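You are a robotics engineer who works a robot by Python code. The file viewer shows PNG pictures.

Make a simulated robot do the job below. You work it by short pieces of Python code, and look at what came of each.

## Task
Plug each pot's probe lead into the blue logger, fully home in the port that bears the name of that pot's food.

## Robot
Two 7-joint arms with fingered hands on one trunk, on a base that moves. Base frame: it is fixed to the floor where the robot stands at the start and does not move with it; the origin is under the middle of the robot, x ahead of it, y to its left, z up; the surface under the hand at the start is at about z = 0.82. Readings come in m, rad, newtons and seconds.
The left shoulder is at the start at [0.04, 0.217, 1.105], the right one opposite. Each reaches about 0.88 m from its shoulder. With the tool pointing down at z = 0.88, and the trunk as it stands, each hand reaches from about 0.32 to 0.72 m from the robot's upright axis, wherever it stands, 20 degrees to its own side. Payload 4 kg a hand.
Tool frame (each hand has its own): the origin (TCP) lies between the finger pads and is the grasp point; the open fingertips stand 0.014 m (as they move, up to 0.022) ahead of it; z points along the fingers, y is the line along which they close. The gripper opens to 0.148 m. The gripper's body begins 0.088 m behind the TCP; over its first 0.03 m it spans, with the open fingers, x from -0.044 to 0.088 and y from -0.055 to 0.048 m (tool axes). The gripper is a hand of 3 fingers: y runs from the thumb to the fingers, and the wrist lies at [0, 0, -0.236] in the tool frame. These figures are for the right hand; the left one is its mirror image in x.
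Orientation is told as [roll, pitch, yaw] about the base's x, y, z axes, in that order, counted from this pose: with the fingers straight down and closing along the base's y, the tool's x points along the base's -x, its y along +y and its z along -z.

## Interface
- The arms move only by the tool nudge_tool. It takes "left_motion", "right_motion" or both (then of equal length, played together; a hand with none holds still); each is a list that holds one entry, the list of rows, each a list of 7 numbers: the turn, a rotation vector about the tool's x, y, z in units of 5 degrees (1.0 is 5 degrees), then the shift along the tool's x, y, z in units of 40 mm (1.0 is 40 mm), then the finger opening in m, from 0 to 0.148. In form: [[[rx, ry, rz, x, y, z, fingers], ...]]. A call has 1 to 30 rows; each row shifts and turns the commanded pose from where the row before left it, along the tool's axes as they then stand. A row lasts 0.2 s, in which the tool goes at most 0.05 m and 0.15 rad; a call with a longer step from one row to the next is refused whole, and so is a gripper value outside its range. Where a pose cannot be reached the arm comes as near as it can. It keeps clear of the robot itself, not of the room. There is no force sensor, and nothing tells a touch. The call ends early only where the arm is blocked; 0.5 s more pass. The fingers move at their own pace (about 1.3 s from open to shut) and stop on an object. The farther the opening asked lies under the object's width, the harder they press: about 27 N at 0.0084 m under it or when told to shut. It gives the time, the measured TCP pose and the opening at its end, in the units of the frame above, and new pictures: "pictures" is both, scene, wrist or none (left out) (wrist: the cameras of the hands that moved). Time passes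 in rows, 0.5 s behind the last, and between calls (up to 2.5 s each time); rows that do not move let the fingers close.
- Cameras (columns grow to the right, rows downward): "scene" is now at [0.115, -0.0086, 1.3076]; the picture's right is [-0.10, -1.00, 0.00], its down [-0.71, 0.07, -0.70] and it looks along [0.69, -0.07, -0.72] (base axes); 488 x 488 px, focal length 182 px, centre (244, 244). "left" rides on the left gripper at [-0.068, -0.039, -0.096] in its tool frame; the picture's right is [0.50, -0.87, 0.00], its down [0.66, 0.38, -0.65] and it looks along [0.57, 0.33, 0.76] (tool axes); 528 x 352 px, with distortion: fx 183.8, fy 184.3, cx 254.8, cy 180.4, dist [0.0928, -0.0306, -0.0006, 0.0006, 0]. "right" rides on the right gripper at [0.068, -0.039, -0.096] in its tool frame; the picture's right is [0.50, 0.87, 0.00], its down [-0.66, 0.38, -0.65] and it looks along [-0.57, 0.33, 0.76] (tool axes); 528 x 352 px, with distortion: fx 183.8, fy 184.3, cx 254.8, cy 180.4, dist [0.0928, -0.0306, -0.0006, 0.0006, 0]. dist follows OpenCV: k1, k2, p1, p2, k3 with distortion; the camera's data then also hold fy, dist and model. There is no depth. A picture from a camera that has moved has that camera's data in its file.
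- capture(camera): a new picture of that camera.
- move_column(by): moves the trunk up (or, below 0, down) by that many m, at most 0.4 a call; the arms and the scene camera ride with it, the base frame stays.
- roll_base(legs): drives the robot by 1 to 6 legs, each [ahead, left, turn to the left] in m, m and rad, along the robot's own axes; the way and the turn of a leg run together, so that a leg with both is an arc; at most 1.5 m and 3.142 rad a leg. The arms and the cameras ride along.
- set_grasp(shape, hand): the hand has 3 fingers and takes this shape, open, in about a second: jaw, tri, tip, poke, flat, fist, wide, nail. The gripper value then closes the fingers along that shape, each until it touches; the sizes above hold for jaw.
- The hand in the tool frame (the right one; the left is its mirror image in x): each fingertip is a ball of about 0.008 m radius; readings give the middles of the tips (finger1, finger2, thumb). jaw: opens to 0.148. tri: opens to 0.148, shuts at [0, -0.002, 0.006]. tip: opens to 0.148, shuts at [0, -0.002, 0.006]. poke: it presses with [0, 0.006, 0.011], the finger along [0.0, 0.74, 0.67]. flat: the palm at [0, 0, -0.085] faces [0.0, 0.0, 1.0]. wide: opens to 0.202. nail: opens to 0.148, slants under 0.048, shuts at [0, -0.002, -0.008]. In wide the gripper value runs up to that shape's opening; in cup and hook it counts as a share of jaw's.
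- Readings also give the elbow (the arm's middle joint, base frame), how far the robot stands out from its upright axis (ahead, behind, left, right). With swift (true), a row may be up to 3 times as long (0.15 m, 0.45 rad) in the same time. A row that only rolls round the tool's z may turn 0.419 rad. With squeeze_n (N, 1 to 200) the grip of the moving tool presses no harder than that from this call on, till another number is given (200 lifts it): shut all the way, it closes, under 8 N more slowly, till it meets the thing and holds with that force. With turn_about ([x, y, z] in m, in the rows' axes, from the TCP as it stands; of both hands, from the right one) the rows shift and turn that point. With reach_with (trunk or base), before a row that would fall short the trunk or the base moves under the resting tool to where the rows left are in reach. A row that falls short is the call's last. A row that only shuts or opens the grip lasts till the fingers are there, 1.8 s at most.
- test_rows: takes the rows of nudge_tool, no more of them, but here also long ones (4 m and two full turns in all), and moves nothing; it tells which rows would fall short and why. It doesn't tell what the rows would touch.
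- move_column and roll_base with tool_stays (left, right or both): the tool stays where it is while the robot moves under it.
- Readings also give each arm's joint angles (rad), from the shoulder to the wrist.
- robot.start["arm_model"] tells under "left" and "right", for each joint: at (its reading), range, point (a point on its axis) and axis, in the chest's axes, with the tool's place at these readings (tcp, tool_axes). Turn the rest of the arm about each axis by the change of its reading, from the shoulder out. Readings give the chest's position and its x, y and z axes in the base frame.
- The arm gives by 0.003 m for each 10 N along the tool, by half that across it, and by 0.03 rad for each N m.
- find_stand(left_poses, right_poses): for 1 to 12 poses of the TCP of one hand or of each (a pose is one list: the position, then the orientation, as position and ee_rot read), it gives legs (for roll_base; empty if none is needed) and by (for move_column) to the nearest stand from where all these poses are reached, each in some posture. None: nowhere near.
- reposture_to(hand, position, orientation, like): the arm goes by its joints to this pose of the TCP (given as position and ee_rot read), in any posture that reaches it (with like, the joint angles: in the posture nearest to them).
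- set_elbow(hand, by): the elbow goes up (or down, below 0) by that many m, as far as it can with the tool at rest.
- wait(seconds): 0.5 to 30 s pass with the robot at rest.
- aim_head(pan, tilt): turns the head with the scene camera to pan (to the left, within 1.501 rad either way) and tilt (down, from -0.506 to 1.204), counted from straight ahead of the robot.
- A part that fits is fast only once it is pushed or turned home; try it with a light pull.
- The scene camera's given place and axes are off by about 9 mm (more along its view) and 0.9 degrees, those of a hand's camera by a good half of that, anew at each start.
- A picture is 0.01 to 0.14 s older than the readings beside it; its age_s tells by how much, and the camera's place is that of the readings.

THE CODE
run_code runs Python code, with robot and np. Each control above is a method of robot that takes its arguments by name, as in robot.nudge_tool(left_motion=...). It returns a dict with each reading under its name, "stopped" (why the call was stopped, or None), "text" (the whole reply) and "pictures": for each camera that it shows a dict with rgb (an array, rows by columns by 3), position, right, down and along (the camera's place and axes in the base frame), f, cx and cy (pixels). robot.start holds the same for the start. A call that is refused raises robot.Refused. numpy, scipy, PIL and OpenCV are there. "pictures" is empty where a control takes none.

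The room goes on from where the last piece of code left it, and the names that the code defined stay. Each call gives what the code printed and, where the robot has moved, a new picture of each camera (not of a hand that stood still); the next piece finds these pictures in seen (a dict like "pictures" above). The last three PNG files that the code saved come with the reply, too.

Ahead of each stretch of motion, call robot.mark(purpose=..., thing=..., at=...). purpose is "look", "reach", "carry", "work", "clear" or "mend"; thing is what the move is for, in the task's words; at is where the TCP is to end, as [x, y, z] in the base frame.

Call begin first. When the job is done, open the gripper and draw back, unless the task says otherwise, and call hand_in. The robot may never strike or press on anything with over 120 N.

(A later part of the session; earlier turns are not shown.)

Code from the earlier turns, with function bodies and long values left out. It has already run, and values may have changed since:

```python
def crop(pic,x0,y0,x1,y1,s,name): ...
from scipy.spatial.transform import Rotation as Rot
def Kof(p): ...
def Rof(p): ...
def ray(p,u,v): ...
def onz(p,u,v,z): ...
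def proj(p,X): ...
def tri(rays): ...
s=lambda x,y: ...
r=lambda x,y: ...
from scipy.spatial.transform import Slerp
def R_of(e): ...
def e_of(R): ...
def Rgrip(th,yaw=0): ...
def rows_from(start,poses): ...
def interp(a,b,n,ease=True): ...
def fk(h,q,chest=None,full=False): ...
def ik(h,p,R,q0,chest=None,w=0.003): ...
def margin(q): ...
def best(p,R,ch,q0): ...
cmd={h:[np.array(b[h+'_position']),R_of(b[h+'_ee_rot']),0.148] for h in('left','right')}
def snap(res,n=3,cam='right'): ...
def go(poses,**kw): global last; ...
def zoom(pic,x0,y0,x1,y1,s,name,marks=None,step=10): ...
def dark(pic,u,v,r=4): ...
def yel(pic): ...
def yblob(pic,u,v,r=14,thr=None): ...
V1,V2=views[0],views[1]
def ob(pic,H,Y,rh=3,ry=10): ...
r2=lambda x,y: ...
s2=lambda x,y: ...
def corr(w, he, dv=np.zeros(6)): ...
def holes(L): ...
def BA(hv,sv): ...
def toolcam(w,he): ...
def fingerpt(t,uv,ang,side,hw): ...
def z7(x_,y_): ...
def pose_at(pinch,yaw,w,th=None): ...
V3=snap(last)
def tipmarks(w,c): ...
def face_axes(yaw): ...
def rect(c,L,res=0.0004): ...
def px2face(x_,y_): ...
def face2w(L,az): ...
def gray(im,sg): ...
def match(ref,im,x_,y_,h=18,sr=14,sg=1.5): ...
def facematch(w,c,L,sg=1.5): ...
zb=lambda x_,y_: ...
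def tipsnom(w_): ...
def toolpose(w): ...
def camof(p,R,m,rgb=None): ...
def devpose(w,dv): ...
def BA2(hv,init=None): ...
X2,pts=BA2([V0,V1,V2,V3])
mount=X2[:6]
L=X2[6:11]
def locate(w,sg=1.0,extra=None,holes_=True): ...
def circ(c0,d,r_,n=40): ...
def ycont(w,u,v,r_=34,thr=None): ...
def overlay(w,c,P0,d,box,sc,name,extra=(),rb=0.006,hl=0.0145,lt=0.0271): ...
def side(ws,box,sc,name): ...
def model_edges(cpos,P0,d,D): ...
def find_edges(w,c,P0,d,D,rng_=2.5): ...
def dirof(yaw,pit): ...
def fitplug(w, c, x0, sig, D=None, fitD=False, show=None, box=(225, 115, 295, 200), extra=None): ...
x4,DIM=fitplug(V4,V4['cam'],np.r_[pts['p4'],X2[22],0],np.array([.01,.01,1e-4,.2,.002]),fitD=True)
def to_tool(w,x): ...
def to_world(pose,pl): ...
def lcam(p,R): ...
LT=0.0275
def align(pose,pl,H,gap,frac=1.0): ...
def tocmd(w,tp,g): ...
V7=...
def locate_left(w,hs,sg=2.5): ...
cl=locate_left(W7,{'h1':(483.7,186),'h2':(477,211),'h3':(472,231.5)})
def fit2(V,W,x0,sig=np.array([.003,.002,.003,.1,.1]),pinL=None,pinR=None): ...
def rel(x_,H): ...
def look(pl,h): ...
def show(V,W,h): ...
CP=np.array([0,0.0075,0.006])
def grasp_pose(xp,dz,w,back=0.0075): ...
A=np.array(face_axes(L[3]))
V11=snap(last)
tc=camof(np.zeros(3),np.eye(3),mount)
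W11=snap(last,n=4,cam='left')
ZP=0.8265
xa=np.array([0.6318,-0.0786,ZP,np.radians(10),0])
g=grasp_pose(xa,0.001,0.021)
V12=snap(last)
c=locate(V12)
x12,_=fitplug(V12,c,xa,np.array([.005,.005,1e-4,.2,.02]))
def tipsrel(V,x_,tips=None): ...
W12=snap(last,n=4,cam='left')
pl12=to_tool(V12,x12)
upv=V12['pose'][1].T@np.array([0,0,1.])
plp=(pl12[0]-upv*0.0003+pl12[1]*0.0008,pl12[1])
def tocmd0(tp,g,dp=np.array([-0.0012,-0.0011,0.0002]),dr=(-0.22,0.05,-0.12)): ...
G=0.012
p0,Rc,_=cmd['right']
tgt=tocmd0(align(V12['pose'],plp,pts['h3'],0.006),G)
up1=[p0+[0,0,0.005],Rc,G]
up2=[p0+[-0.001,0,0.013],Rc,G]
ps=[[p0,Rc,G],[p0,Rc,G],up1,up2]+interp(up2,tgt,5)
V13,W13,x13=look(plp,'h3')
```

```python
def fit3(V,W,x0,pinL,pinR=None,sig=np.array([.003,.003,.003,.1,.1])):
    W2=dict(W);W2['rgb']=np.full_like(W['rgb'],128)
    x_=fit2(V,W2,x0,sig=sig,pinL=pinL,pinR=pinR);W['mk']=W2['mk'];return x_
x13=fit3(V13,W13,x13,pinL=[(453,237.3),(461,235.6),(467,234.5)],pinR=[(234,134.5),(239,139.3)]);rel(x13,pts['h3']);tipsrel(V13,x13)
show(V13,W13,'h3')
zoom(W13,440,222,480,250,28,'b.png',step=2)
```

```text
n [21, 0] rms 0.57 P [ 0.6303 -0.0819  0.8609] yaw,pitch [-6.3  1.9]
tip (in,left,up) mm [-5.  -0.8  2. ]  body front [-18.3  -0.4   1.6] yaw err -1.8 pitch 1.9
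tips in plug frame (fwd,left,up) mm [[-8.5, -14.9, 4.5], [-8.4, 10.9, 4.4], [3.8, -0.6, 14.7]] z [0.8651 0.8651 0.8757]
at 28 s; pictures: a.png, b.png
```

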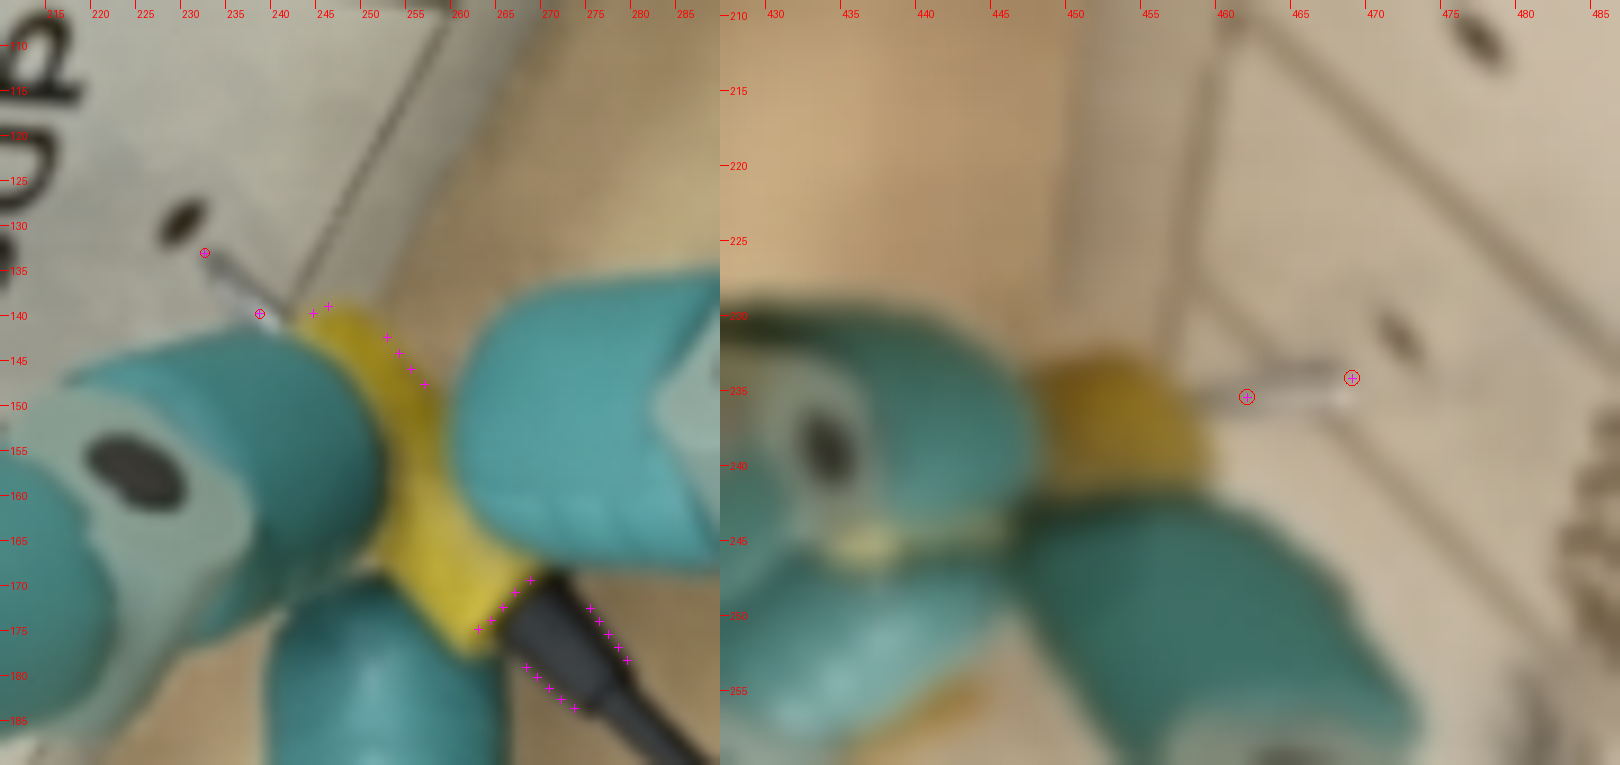

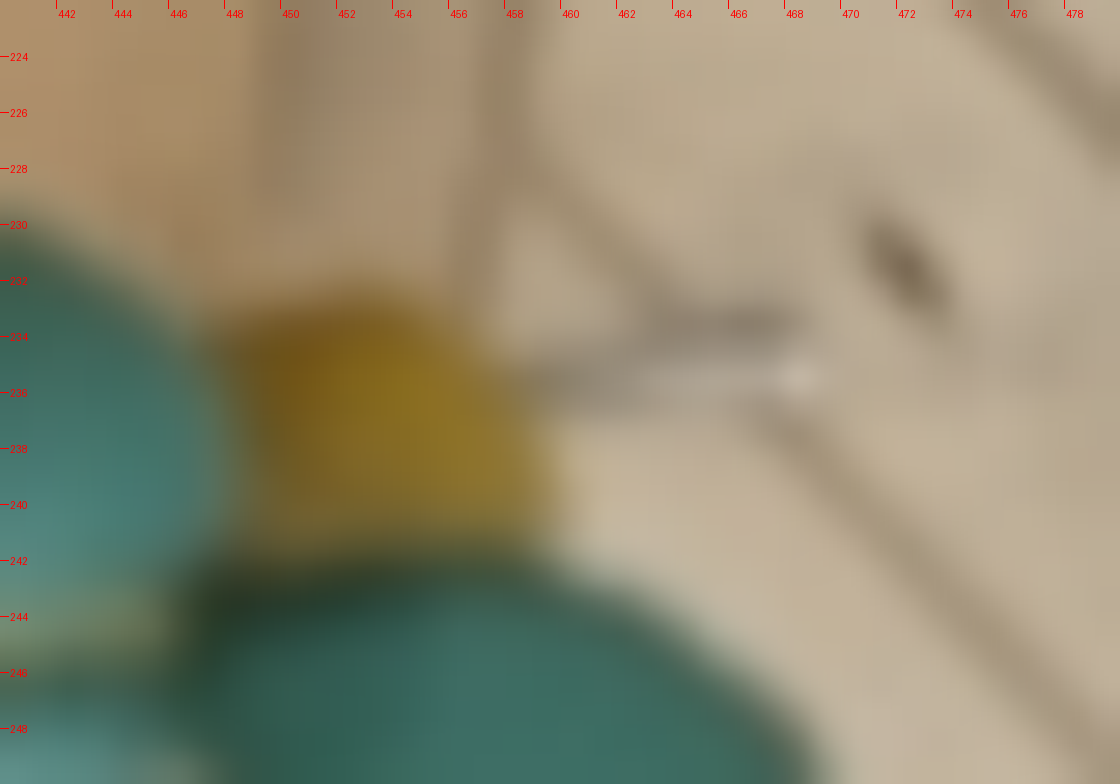

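```python
pl13=to_tool(V13,x13)
a1=tocmd(V13,align(V13['pose'],pl13,pts['h3'],0.002,0.4),G)
a2=tocmd(V13,align(V13['pose'],pl13,pts['h3'],-0.002,0.4),G)
robot.mark(purpose='work',thing="soup pot's probe lead plug into the SOUP port",at=[float(a) for a in a2[0]])
go(interp(cmd['right'],a1,2,False)+interp(a1,a2,2,False))
V14,W14,x14=look(pl13,'h3');tipsrel(V14,x14);print('rigid:');rel(to_world(V14['pose'],pl13),pts['h3'])
zoom(W14,445,220,485,248,28,'b.png',step=2)
```

```text
stopped None p [ 0.6292 -0.0821  0.8709] err mm [-1.7 -0.9  0.6] rot err deg [-0.19  0.27  0.01]
w 0.0158 tips [[0.0128, 0.0047, 0.004], [-0.012, 0.0047, 0.0039], [0.0005, -0.0097, 0.0039]] q [1.899, 0.33, -1.735, 1.471, -2.423, 1.543, 0.85] chest [-0.0569, 0.0004, 0.9322]
9 rms px 0.12 dv [-0.4 -0.5 -0.2 -0.1  0.1  0.2] true-cmd [-1.2 -0.9  0.1] [-0.18  0.24  0.01]
left drift [-0.09 -0.04] [-0.15  0.03]
n [22, 2] rms 0.48 P [ 0.6367 -0.0822  0.8608] yaw,pitch [-5.7 -0.1]
tip (in,left,up) mm [ 1.4 -0.3  1. ]  body front [-12.   0.   1.] yaw err -1.2 pitch -0.1
tips in plug frame (fwd,left,up) mm [[-7.5, -13.4, 3.4], [-8.0, 11.4, 3.6], [2.8, -0.9, 13.3]] z [0.8643 0.8645 0.8741]
rigid:
tip (in,left,up) mm [1.9 0.3 0.8]  body front [-11.5   0.5   0.6] yaw err -1.0 pitch 0.9
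at 30 s; pictures: scene, right, a.png, b.png
```

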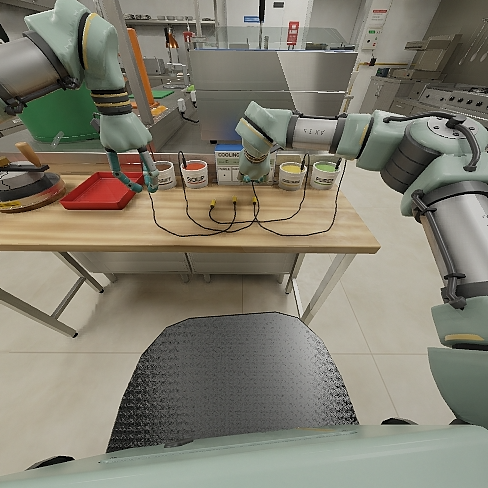

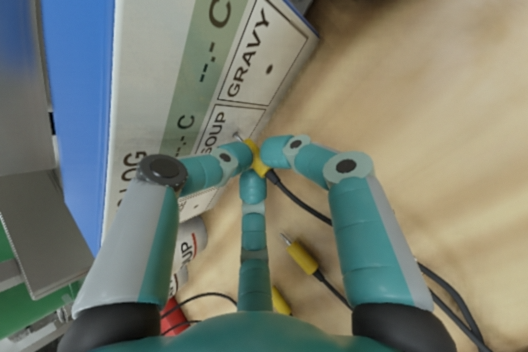

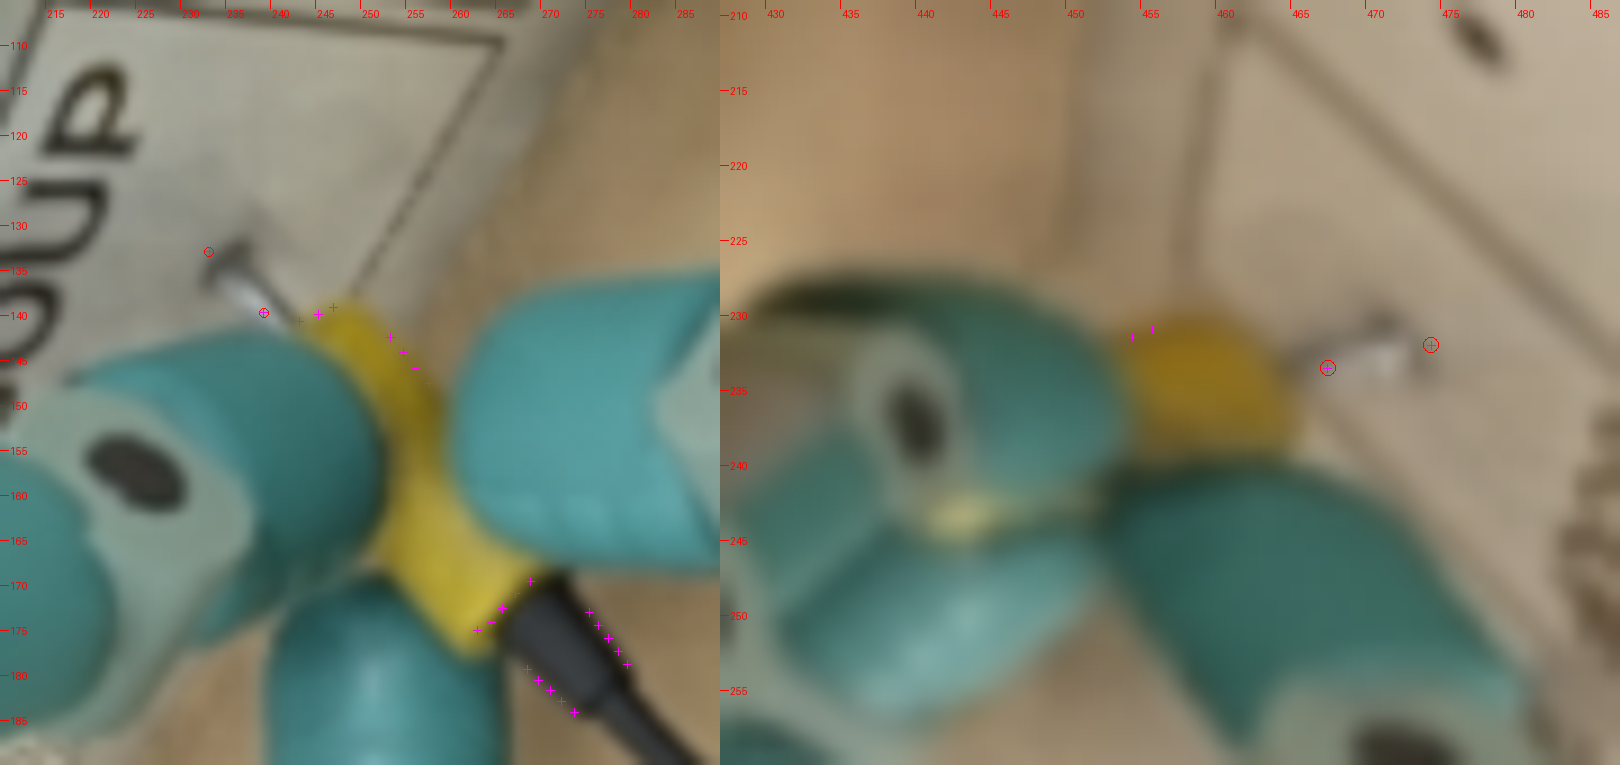

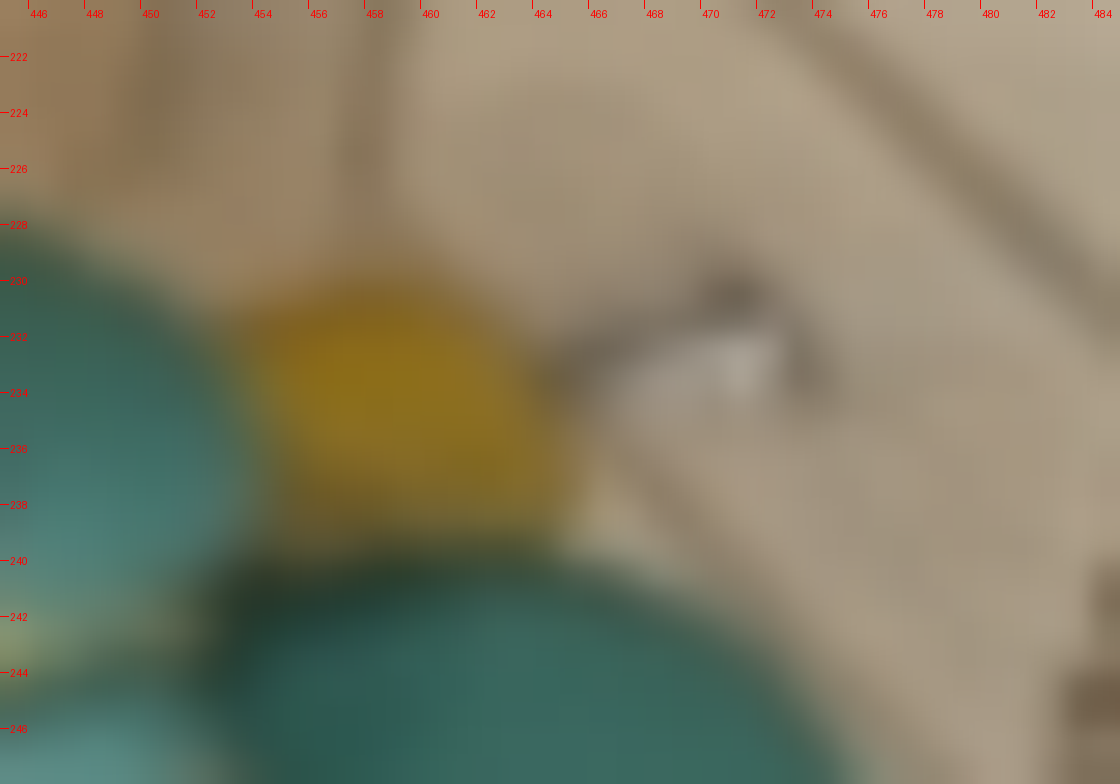

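```python
nrm=A[0];p0,Rc,_=cmd['right']
tgt=[p0+nrm*0.0065+[0,0,-0.0007],Rc,G]
robot.mark(purpose='work',thing="soup pot's probe lead plug into the SOUP port",at=[float(a) for a in tgt[0]])
go([[p0+nrm*0.001+[0,0,-0.0006],Rc,G],[p0+nrm*0.0035+[0,0,-0.0007],Rc,G],tgt])
V15,W15,x15=look(pl13,'h3');tipsrel(V15,x15);print('rigid:');rel(to_world(V15['pose'],pl13),pts['h3'])
```

```text
stopped None p [ 0.6334 -0.0823  0.8704] err mm [-4.  -0.6  0.8] rot err deg [-0.13  0.26  0.06]
w 0.0158 tips [[0.0133, 0.0077, 0.0041], [-0.0116, 0.0064, 0.0037], [0.0005, -0.0097, 0.0039]] q [1.892, 0.323, -1.733, 1.442, -2.416, 1.534, 0.834] chest [-0.0572, 0.0006, 0.9335]
8 rms px 0.13 dv [-0.4 -0.4 -0.2  0.1  0.1  0.1] true-cmd [-2.5 -0.5  0.2] [-0.18  0.31  0.04]
left drift [ 0.08 -0.24] [ 0.03 -0.16]
n [15, 1] rms 0.38 P [ 0.6405 -0.0833  0.8619] yaw,pitch [-1.3 -5.5]
tip (in,left,up) mm [ 5.1  1.  -0.5]  body front [-8.2  0.3  0.7] yaw err 3.2 pitch -5.5
tips in plug frame (fwd,left,up) mm [[-9.2, -12.1, -1.2], [-7.3, 12.7, 0.3], [3.0, -0.1, 12.0]] z [0.8616 0.8629 0.8735]
rigid:
tip (in,left,up) mm [7.  0.6 0.1]  body front [-6.4  0.9 -0. ] yaw err -1.0 pitch 0.8
at 31 s; pictures: scene, right, a.png
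```

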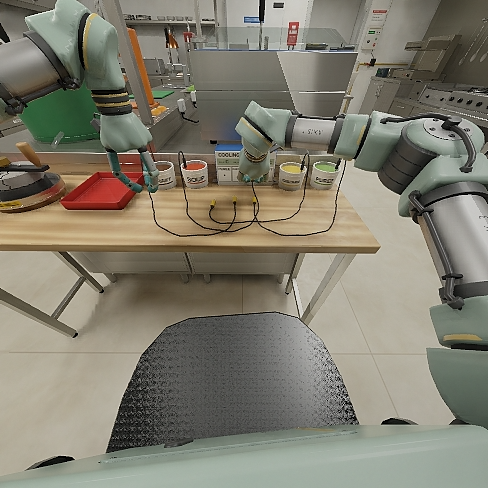

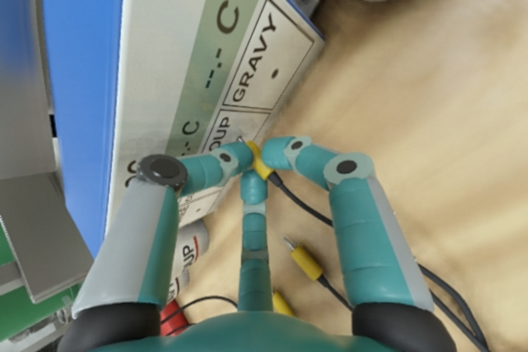

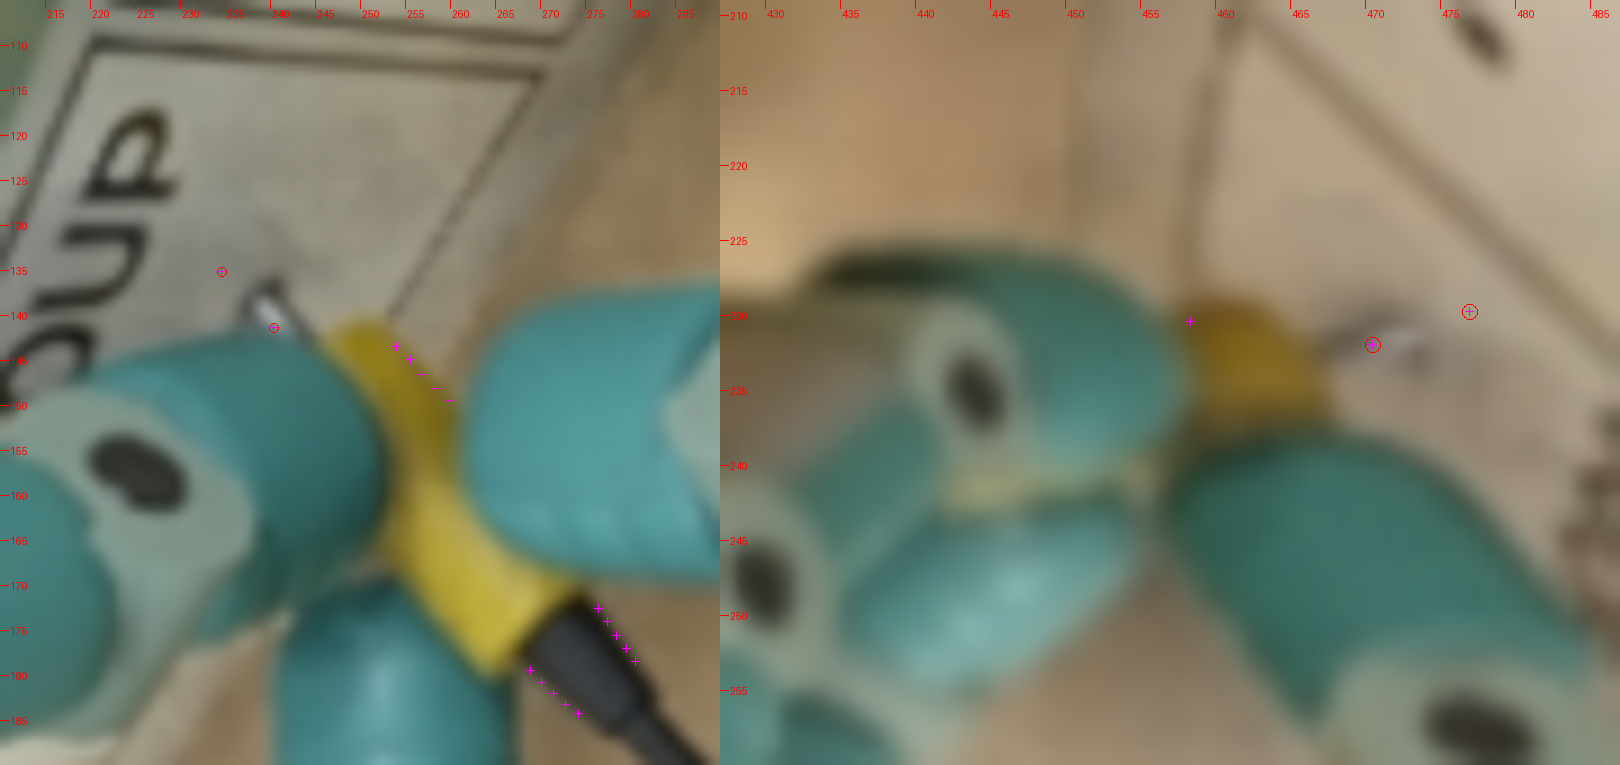

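```python
def fitany(V,W,x0,pinL=None,pinR=None):
    best=None
    for s_ in(0,-0.002,-0.004,0.002):
        xi=np.array(x0,float);xi[:3]+=dirof(*xi[3:])*s_
        E=find_edges(V,V['cam'],xi[:3],dirof(*xi[3:]),DIM,2)
        if best is None or len(E)>best[0]: best=(len(E),xi)
    return fit3(V,W,best[1],pinL,pinR) if pinL else fit2(V,W,best[1])
x15=fitany(V15,W15,to_world(V15['pose'],pl13),pinL=[(462,233.6),(468,232.3),(472,231.7)],pinR=[(239.3,138.6)]);rel(x15,pts['h3']);tipsrel(V15,x15);show(V15,W15,'h3')
```

```text
n [22, 0] rms 0.61 P [ 0.6399 -0.0817  0.8591] yaw,pitch [-6.5  1.9]
tip (in,left,up) mm [4.6 0.1 0.2]  body front [-8.8  0.6 -0.2] yaw err -2.1 pitch 1.9
tips in plug frame (fwd,left,up) mm [[-7.3, -14.5, 2.7], [-7.5, 10.5, 4.0], [5.3, -1.3, 14.3]] z [0.8616 0.8629 0.8735]
at 31 s; pictures: a.png
```

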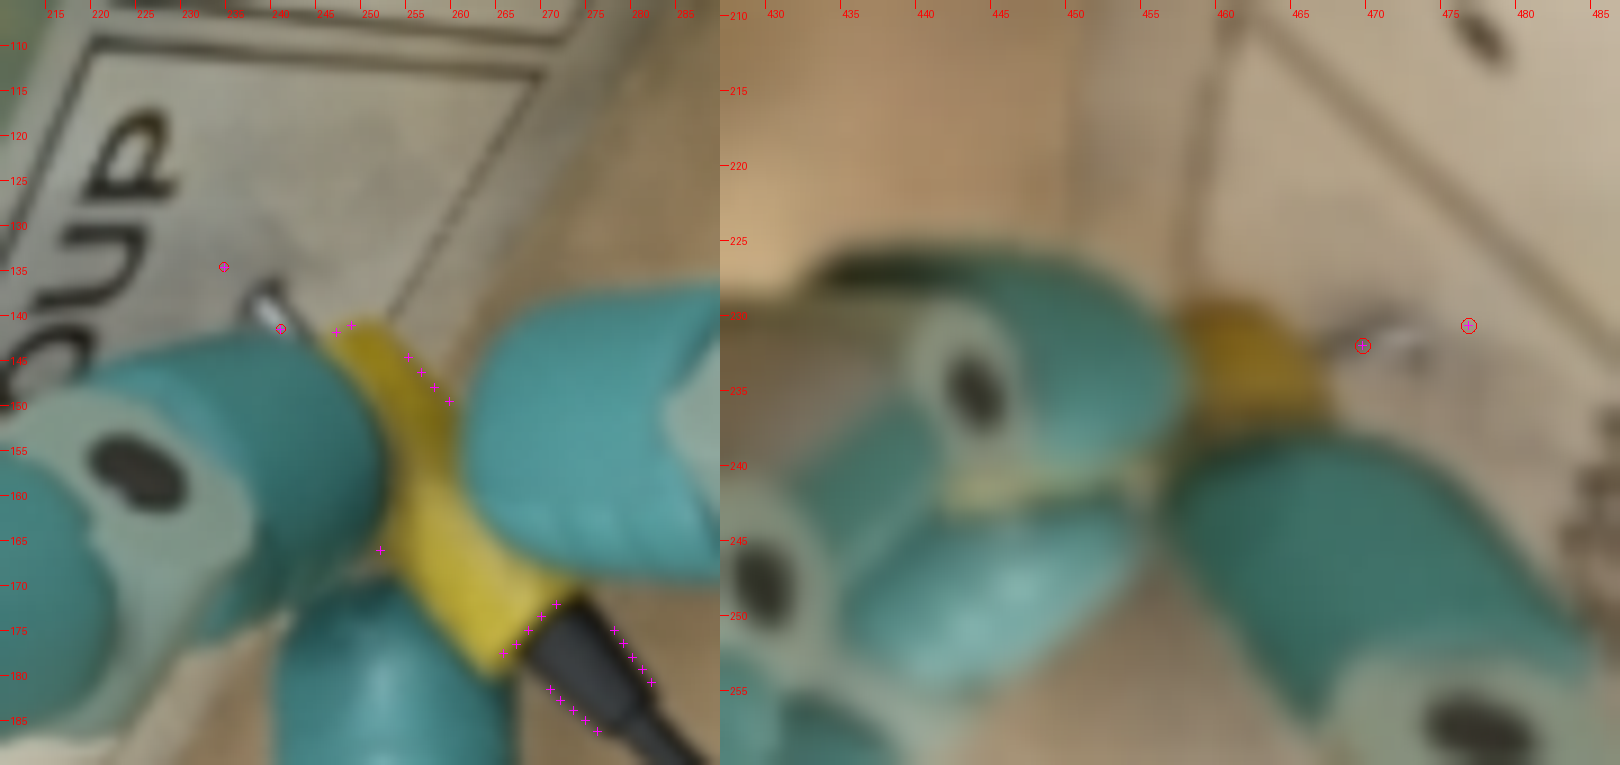

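```python
p0,Rc,_=cmd['right'];adj=-A[1]*0.0009+A[2]*0.0009
tgt=[p0+nrm*0.006+adj,Rc,G]
robot.mark(purpose='work',thing="soup pot's probe lead plug into the SOUP port",at=[float(a) for a in tgt[0]])
go([[p0+nrm*0.001+adj*0.7,Rc,G],[p0+nrm*0.0035+adj,Rc,G],tgt],squeeze_n=11)
def look2(pl,h):
    V=snap(last);locate(V);W=snap(last,n=4,cam='left');W['cam']=dict(cl);W['cam']['rgb']=W['rgb']
    x0=to_world(V['pose'],pl);print('rigid:',end=' ');rel(x0,pts[h])
    try: x_=fitany(V,W,x0);rel(x_,pts[h]);tipsrel(V,x_)
    except Exception as e: print('fit failed',e);x_=x0;V['mk']=W['mk']=None
    show(V,W,h);return V,W,x_
pl15=to_tool(V15,x15)
V16,W16,x16=look2(pl15,'h3')
```

```text
stopped None p [ 0.6383 -0.0832  0.872 ] err mm [-5.  -0.1  1.5] rot err deg [-0.18  0.44 -0.05]
w 0.0161 tips [[0.0113, 0.0032, 0.0029], [-0.0093, 0.0044, 0.0033], [-0.0006, -0.0064, 0.0011]] q [1.888, 0.318, -1.73, 1.415, -2.409, 1.524, 0.817] chest [-0.0571, 0.0006, 0.9335]
8 rms px 0.12 dv [-0.8 -0.3 -0.9  0.2  0.2 -0. ] true-cmd [-3.3 -0.7 -0.2] [-0.17  0.43 -0.02]
rigid: tip (in,left,up) mm [ 9.8 -1.1  0.6]  body front [-3.6 -0.6  0.1] yaw err -2.1 pitch 1.8
n [16, 0] rms 0.37 P [ 0.6433 -0.0831  0.8582] yaw,pitch [-6.2  4.2]
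tip (in,left,up) mm [ 8.  -0.8  0.4]  body front [-5.3 -0.4 -0.6] yaw err -1.7 pitch 4.2
tips in plug frame (fwd,left,up) mm [[-2.8, -12.4, 8.0], [-4.1, 8.2, 7.1], [3.3, -0.3, 15.4]] z [0.8659 0.8649 0.8738]
at 32 s; pictures: scene, right, a.png
```

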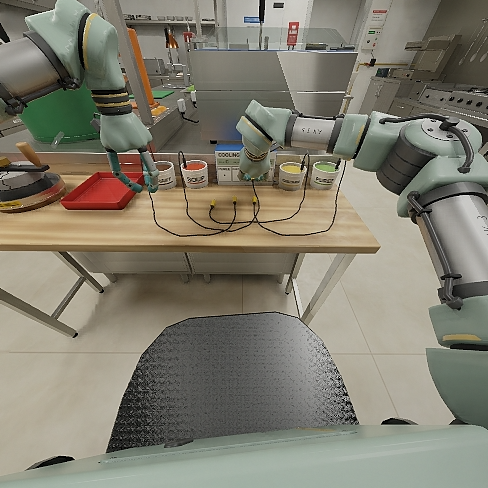

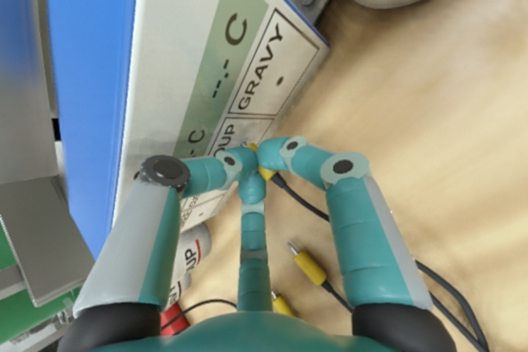

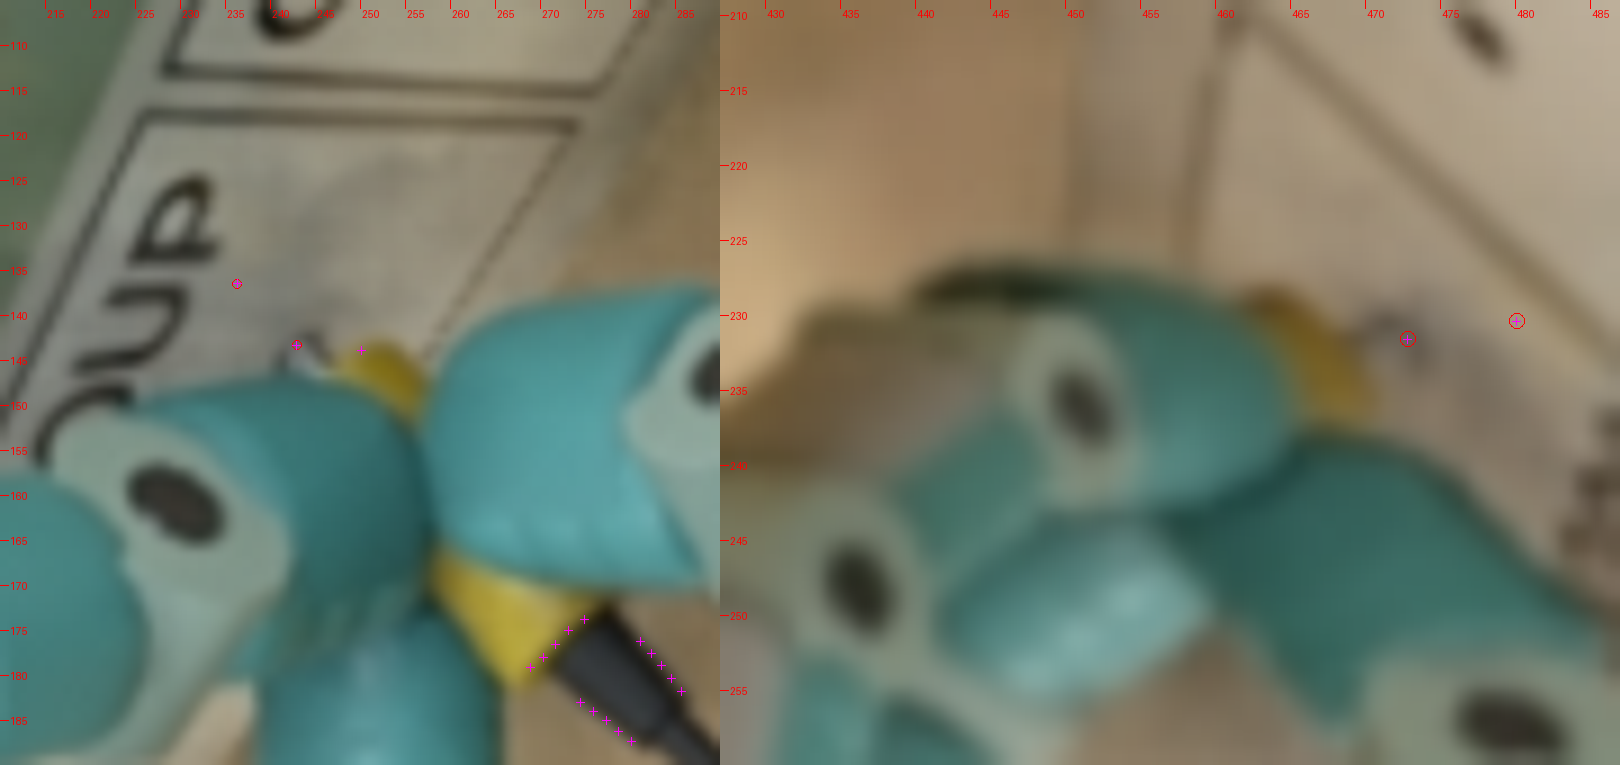

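```python
def port_pose(h,out,dz,th,dy=0.0):
    R=Rgrip(th,np.degrees(L[3]));return pts[h]-A[0]*out+A[2]*dz+A[1]*dy-R@CP,R
def clear(q):
    t=(q[0]+np.array([-0.0012,-0.0009,0.0002])+tipsnom(q[2])@q[1].T-pts[hh])@A.T*1e3;return t.round(1).tolist()
hh='h3'
tgt=tocmd0(port_pose('h3',0.0292,-0.003,52),0.024)
p0,Rc,_=cmd['right']
q1=[p0-nrm*0.005+[0,0,0.0005],Rc,0.021];q2=[p0-nrm*0.0085,Slerp([0,1],Rot.from_matrix([Rc,tgt[1]]))(0.15).as_matrix(),0.024]
ps=[q1,q2]+interp(q2,tgt,3)
for q in[cmd['right']]+ps: print(clear(q))
print(robot.test_rows(right_motion=[rows_from(cmd['right'],ps)])['text'])
```

```text
[[-21.7, -13.1, 1.7], [-21.6, 11.2, 1.9], [-6.2, -1.1, 16.0]]
[[-28.3, -17.0, 0.6], [-28.3, 15.1, 0.9], [-7.9, -1.1, 19.6]]
[[-32.1, -18.3, -0.5], [-32.1, 16.4, -0.2], [-10.5, -1.1, 20.5]]
[[-31.7, -17.9, -1.8], [-31.7, 16.7, -1.6], [-11.0, -0.7, 20.0]]
[[-31.1, -17.4, -3.7], [-31.2, 17.2, -3.5], [-11.7, -0.2, 19.3]]
[[-30.7, -17.1, -5.0], [-30.8, 17.6, -4.9], [-12.3, 0.2, 18.7]]
every row is in reach
right fingertips at the last pose, as now bent (base frame): [[0.632, -0.093, 0.862], [0.634, -0.072, 0.862], [0.638, -0.083, 0.871]]
at 32 s; pictures: scene
```

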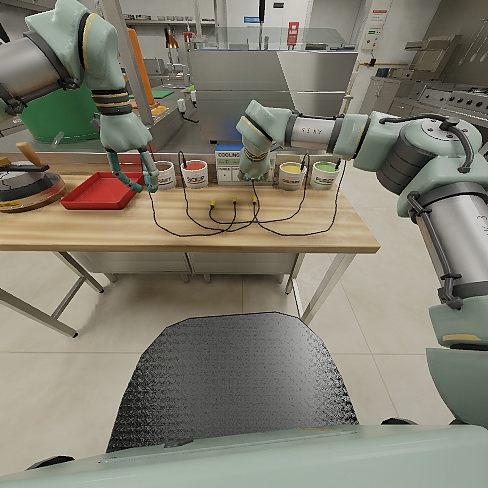

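```python
robot.mark(purpose='work',thing="soup pot's probe lead plug: firmer hold to press it home",at=[float(a) for a in tgt[0]])
go(ps)
def seated(h,out,pit=0.0): return np.r_[pts[h]-dirof(L[3],pit)*(out+0.0141),L[3],pit]
def look3(h,x0):
    V=snap(last);locate(V);W=snap(last,n=4,cam='left');W['cam']=dict(cl);W['cam']['rgb']=W['rgb']
    def ex(z):
        d=dirof(*z[3:5]);t=((pts[h]-z[:3])@A[0])/(d@A[0]);return (A[1:]@(z[:3]+d*t-pts[h]))/0.0003
    best=None
    for s_ in(0,-0.002,0.002,-0.004,0.004):
        xi=np.array(x0,float);xi[:3]+=dirof(*xi[3:])*s_
        E=find_edges(V,V['cam'],xi[:3],dirof(*xi[3:]),DIM,1.5)
        if best is None or len(E)>best[0]: best=(len(E),xi)
    try: x_,_=fitplug(V,V['cam'],best[1],np.array([.005,.003,.003,.05,.06]),extra=ex);rel(x_,pts[h]);tipsrel(V,x_)
    except Exception as e: print('fit failed',e);x_=x0;V['mk']=None
    d=dirof(*x_[3:]);W['mk']=[tuple(a+.5) for a in proj(cl,np.vstack([circ(x_[:3]+d*0.0141,d,0.0062,12),pts[h]]))]
    show(V,W,h);return V,W,x_
V17,W17,x17=look3('h3',seated('h3',0.0053,0.04))
```

```text
stopped None p [ 0.6331 -0.0817  0.8658] err mm [-1.5 -0.5 -0.4] rot err deg [-0.2   0.37 -0.21]
w 0.0234 tips [[0.0182, 0.0104, 0.0063], [-0.0171, 0.0097, 0.0057], [-0.0005, -0.0195, 0.0063]] q [1.88, 0.353, -1.778, 1.599, -2.635, 1.52, 1.028] chest [-0.0567, 0.0011, 0.9333]
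8 rms px 0.12 dv [0.4 0.  0.  0.3 0.1 0.1] true-cmd [-0.8 -0.7  0. ] [-0.21  0.38 -0.16]
n 47 rms 0.23 P [ 0.6434 -0.0828  0.8581] yaw,pitch [-5.09  4.53] 
tip (in,left,up) mm [ 8.1 -0.   0.5]  body front [-5.3  0.1 -0.6] yaw err -0.6 pitch 4.5
tips in plug frame (fwd,left,up) mm [[-11.2, -18.2, -3.0], [-11.5, 17.1, -2.1], [8.9, 0.7, 18.9]] z [0.8542 0.8551 0.8776]
at 34 s; pictures: scene, right, a.png
```

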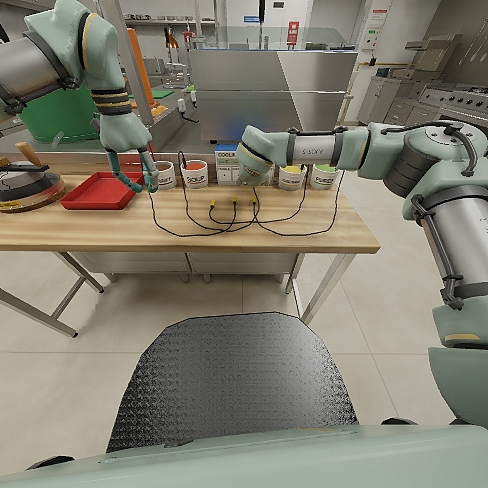

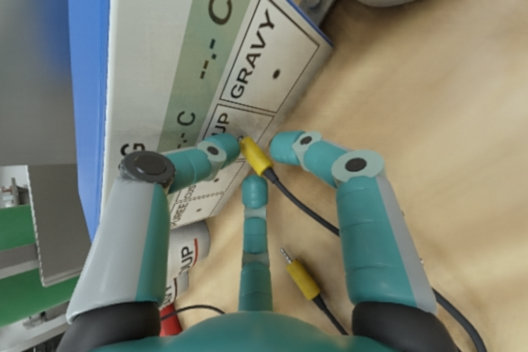

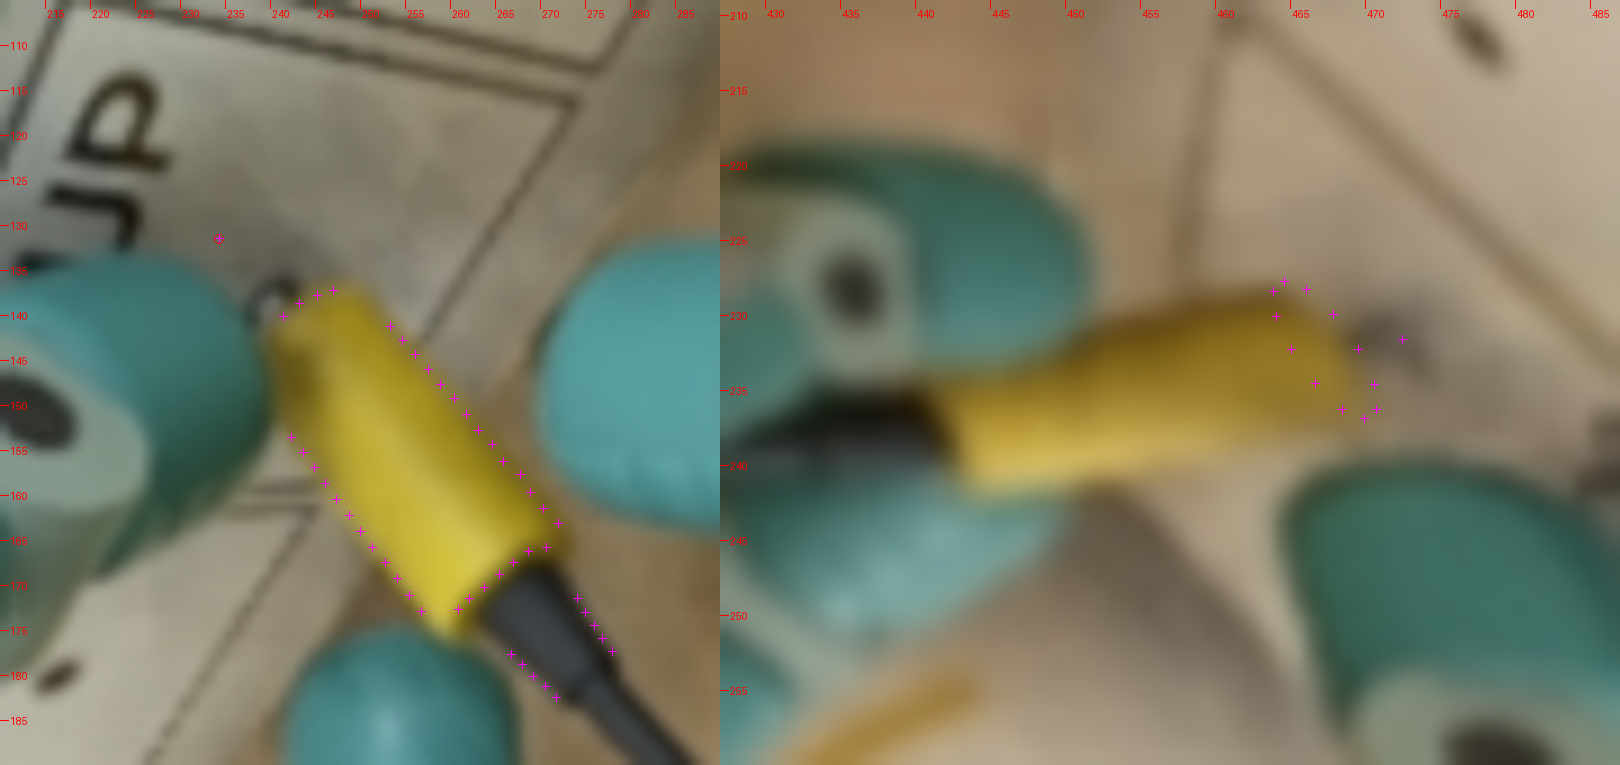

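```python
p0,Rc,_=cmd['right'];G2=0.008
p1=p0+[0,0,-0.0008]
robot.mark(purpose='work',thing="soup pot's probe lead plug: firmer hold to press it home",at=[float(a) for a in p1])
go([[p1,Rc,0.024],[p1,Rc,G2]],squeeze_n=16)
V18,W18,x18=look3('h3',x17)
```

```text
stopped None p [ 0.6338 -0.0808  0.8661] err mm [-0.8  0.4  0.7] rot err deg [-0.18 -0.15 -0.21]
w 0.013 tips [[0.0121, 0.0065, 0.0047], [-0.0114, 0.0054, 0.005], [-0.0007, -0.0117, 0.0051]] q [1.878, 0.353, -1.782, 1.604, -2.648, 1.52, 1.037] chest [-0.0565, 0.001, 0.9333]
10 rms px 0.11 dv [ 0.2 -0.1  0.3 -0.5  0.   0.5] true-cmd [-0.1 -0.4  0.5] [-0.24 -0.14 -0.18]
n 16 rms 0.81 P [ 0.6446 -0.0818  0.8571] yaw,pitch [-2.51  8.57] 
tip (in,left,up) mm [8.9 2.3 1.4]  body front [-4.3  1.8 -0.6] yaw err 2.0 pitch 8.6
tips in plug frame (fwd,left,up) mm [[-10.5, -12.2, 2.4], [-8.7, 11.2, 2.8], [3.4, 0.2, 14.6]] z [0.8579 0.8586 0.8721]
at 35 s; pictures: scene, right, a.png
```

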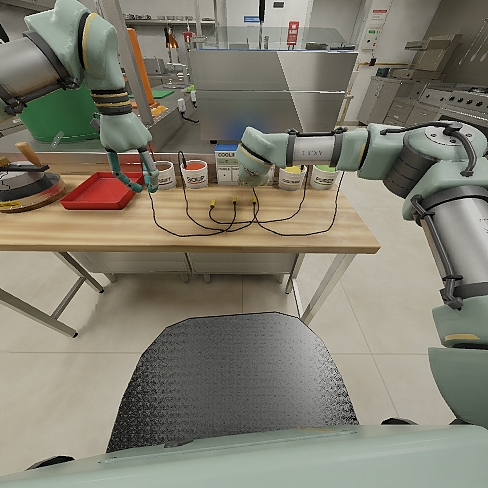

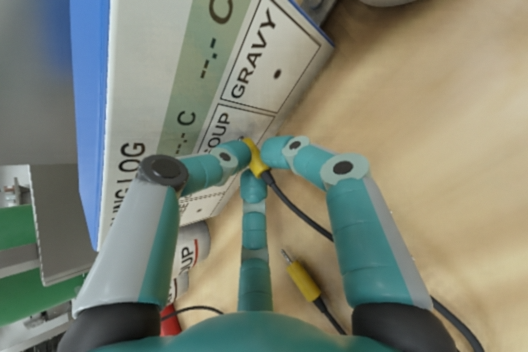

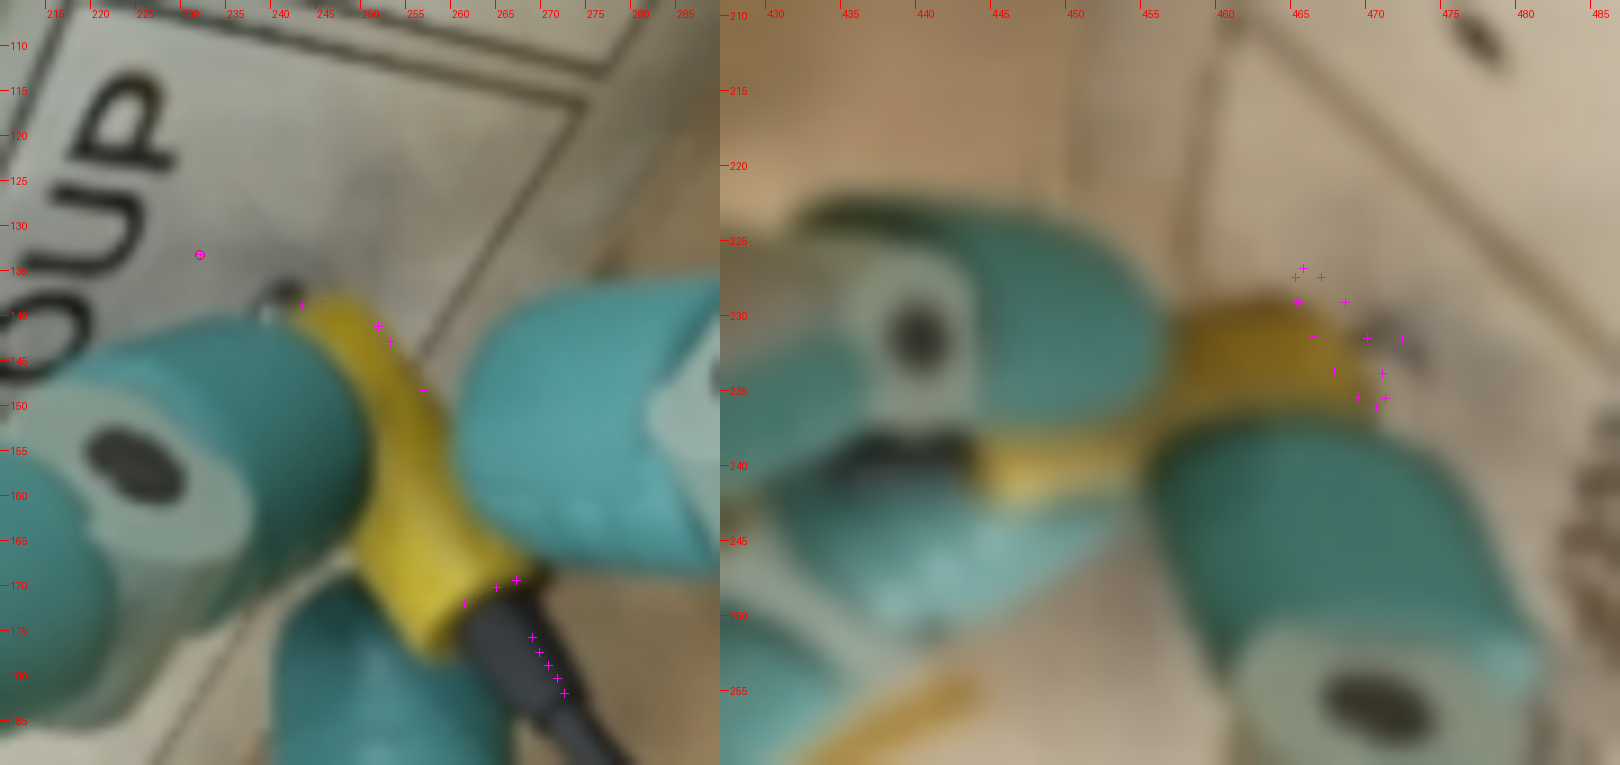

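```python
import io,contextlib
def fit_seated(V,h,x0):
    def ex(z):
        d=dirof(*z[3:5]);t=((pts[h]-z[:3])@A[0])/(d@A[0]);return (A[1:]@(z[:3]+d*t-pts[h]))/0.0003
    out0=(pts[h]-x0[:3])@A[0];cands=[]
    for do in(-0.004,-0.002,0,0.002,0.004):
        for dy in(-.1,-.05,0,.05,.1):
            for pt in(-0.03,0.04):
                d=dirof(L[3]+dy,pt);xi=np.r_[pts[h]-d*(out0+do),L[3]+dy,pt]
                E=find_edges(V,V['cam'],xi[:3],d,DIM,1.2);cands.append((len(E),xi))
    cands.sort(key=lambda a:-a[0]);xi=cands[0][1].copy()
    x_,_=fitplug(V,V['cam'],xi,np.array([.005,.003,.003,.05,.06]),extra=ex);return x_
def look3(h,x0):
    V=snap(last);locate(V);W=snap(last,n=4,cam='left');W['cam']=dict(cl);W['cam']['rgb']=W['rgb']
    try: x_=fit_seated(V,h,x0);rel(x_,pts[h]);tipsrel(V,x_)
    except Exception as e: print('fit failed',e);x_=x0;V['mk']=None
    d=dirof(*x_[3:]);W['mk']=[tuple(a+.5) for a in proj(cl,np.vstack([circ(x_[:3]+d*0.0141,d,0.0062,12),pts[h]]))]
    show(V,W,h);return V,W,x_
x18=fit_seated(V18,'h3',x17);rel(x18,pts['h3']);tipsrel(V18,x18)
pr=A@(x18[:3]-dirof(*x18[3:])*0.0095-pts['h3']);print('pinch off axis mm',pr*1e3)
adj=-(A[1]*pr[1]+A[2]*pr[2])*0.7+A[2]*0.0005
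p0,Rc,_=cmd['right'];tgt=[p0+nrm*0.009+adj,Rc,G2]
robot.mark(purpose='work',thing="soup pot's probe lead plug: press home in the SOUP port",at=[float(a) for a in tgt[0]])
go([[p0+nrm*0.001+adj*0.7,Rc,G2],[p0+nrm*0.004+adj,Rc,G2],[p0+nrm*0.007+adj,Rc,G2],tgt])
V19,W19,x19=look3('h3',seated('h3',0.001))
```

```text
n 20 rms 0.32 P [ 0.6437 -0.0815  0.8591] yaw,pitch [-8.01  2.56] 
tip (in,left,up) mm [ 8.2 -0.1  0.6]  body front [-5.1  0.8 -0. ] yaw err -3.5 pitch 2.6
tips in plug frame (fwd,left,up) mm [[-8.6, -13.5, -0.8], [-9.1, 10.1, -0.1], [2.7, 0.0, 12.8]] z [0.8579 0.8586 0.8721]
pinch off axis mm [-28.6626   2.2111  -1.0862]
stopped None p [ 0.6384 -0.0835  0.8679] err mm [-5.1 -0.1  1.2] rot err deg [-0.22  0.08  0.02]
w 0.0137 tips [[0.0114, 0.0079, 0.0047], [-0.0115, 0.0072, 0.0053], [-0.0002, -0.0092, 0.0035]] q [1.873, 0.351, -1.775, 1.576, -2.63, 1.504, 1.016] chest [-0.0575, -0.0001, 0.9336]
8 rms px 0.11 dv [-2.   0.1 -0.3  0.1  0.2 -0.1] true-cmd [-5.   0.7  0.8] [-0.19  0.16 -0.  ]
n 19 rms 0.36 P [ 0.6451 -0.0823  0.8593] yaw,pitch [-6.75  2.28] 
tip (in,left,up) mm [ 9.8 -0.2  0.6]  body front [-3.6  0.3  0.1] yaw err -2.3 pitch 2.3
tips in plug frame (fwd,left,up) mm [[-7.3, -12.7, -0.7], [-7.3, 10.2, -0.5], [2.4, -0.7, 13.1]] z [0.8583 0.8585 0.8725]
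at 37 s; pictures: scene, right, a.png
```

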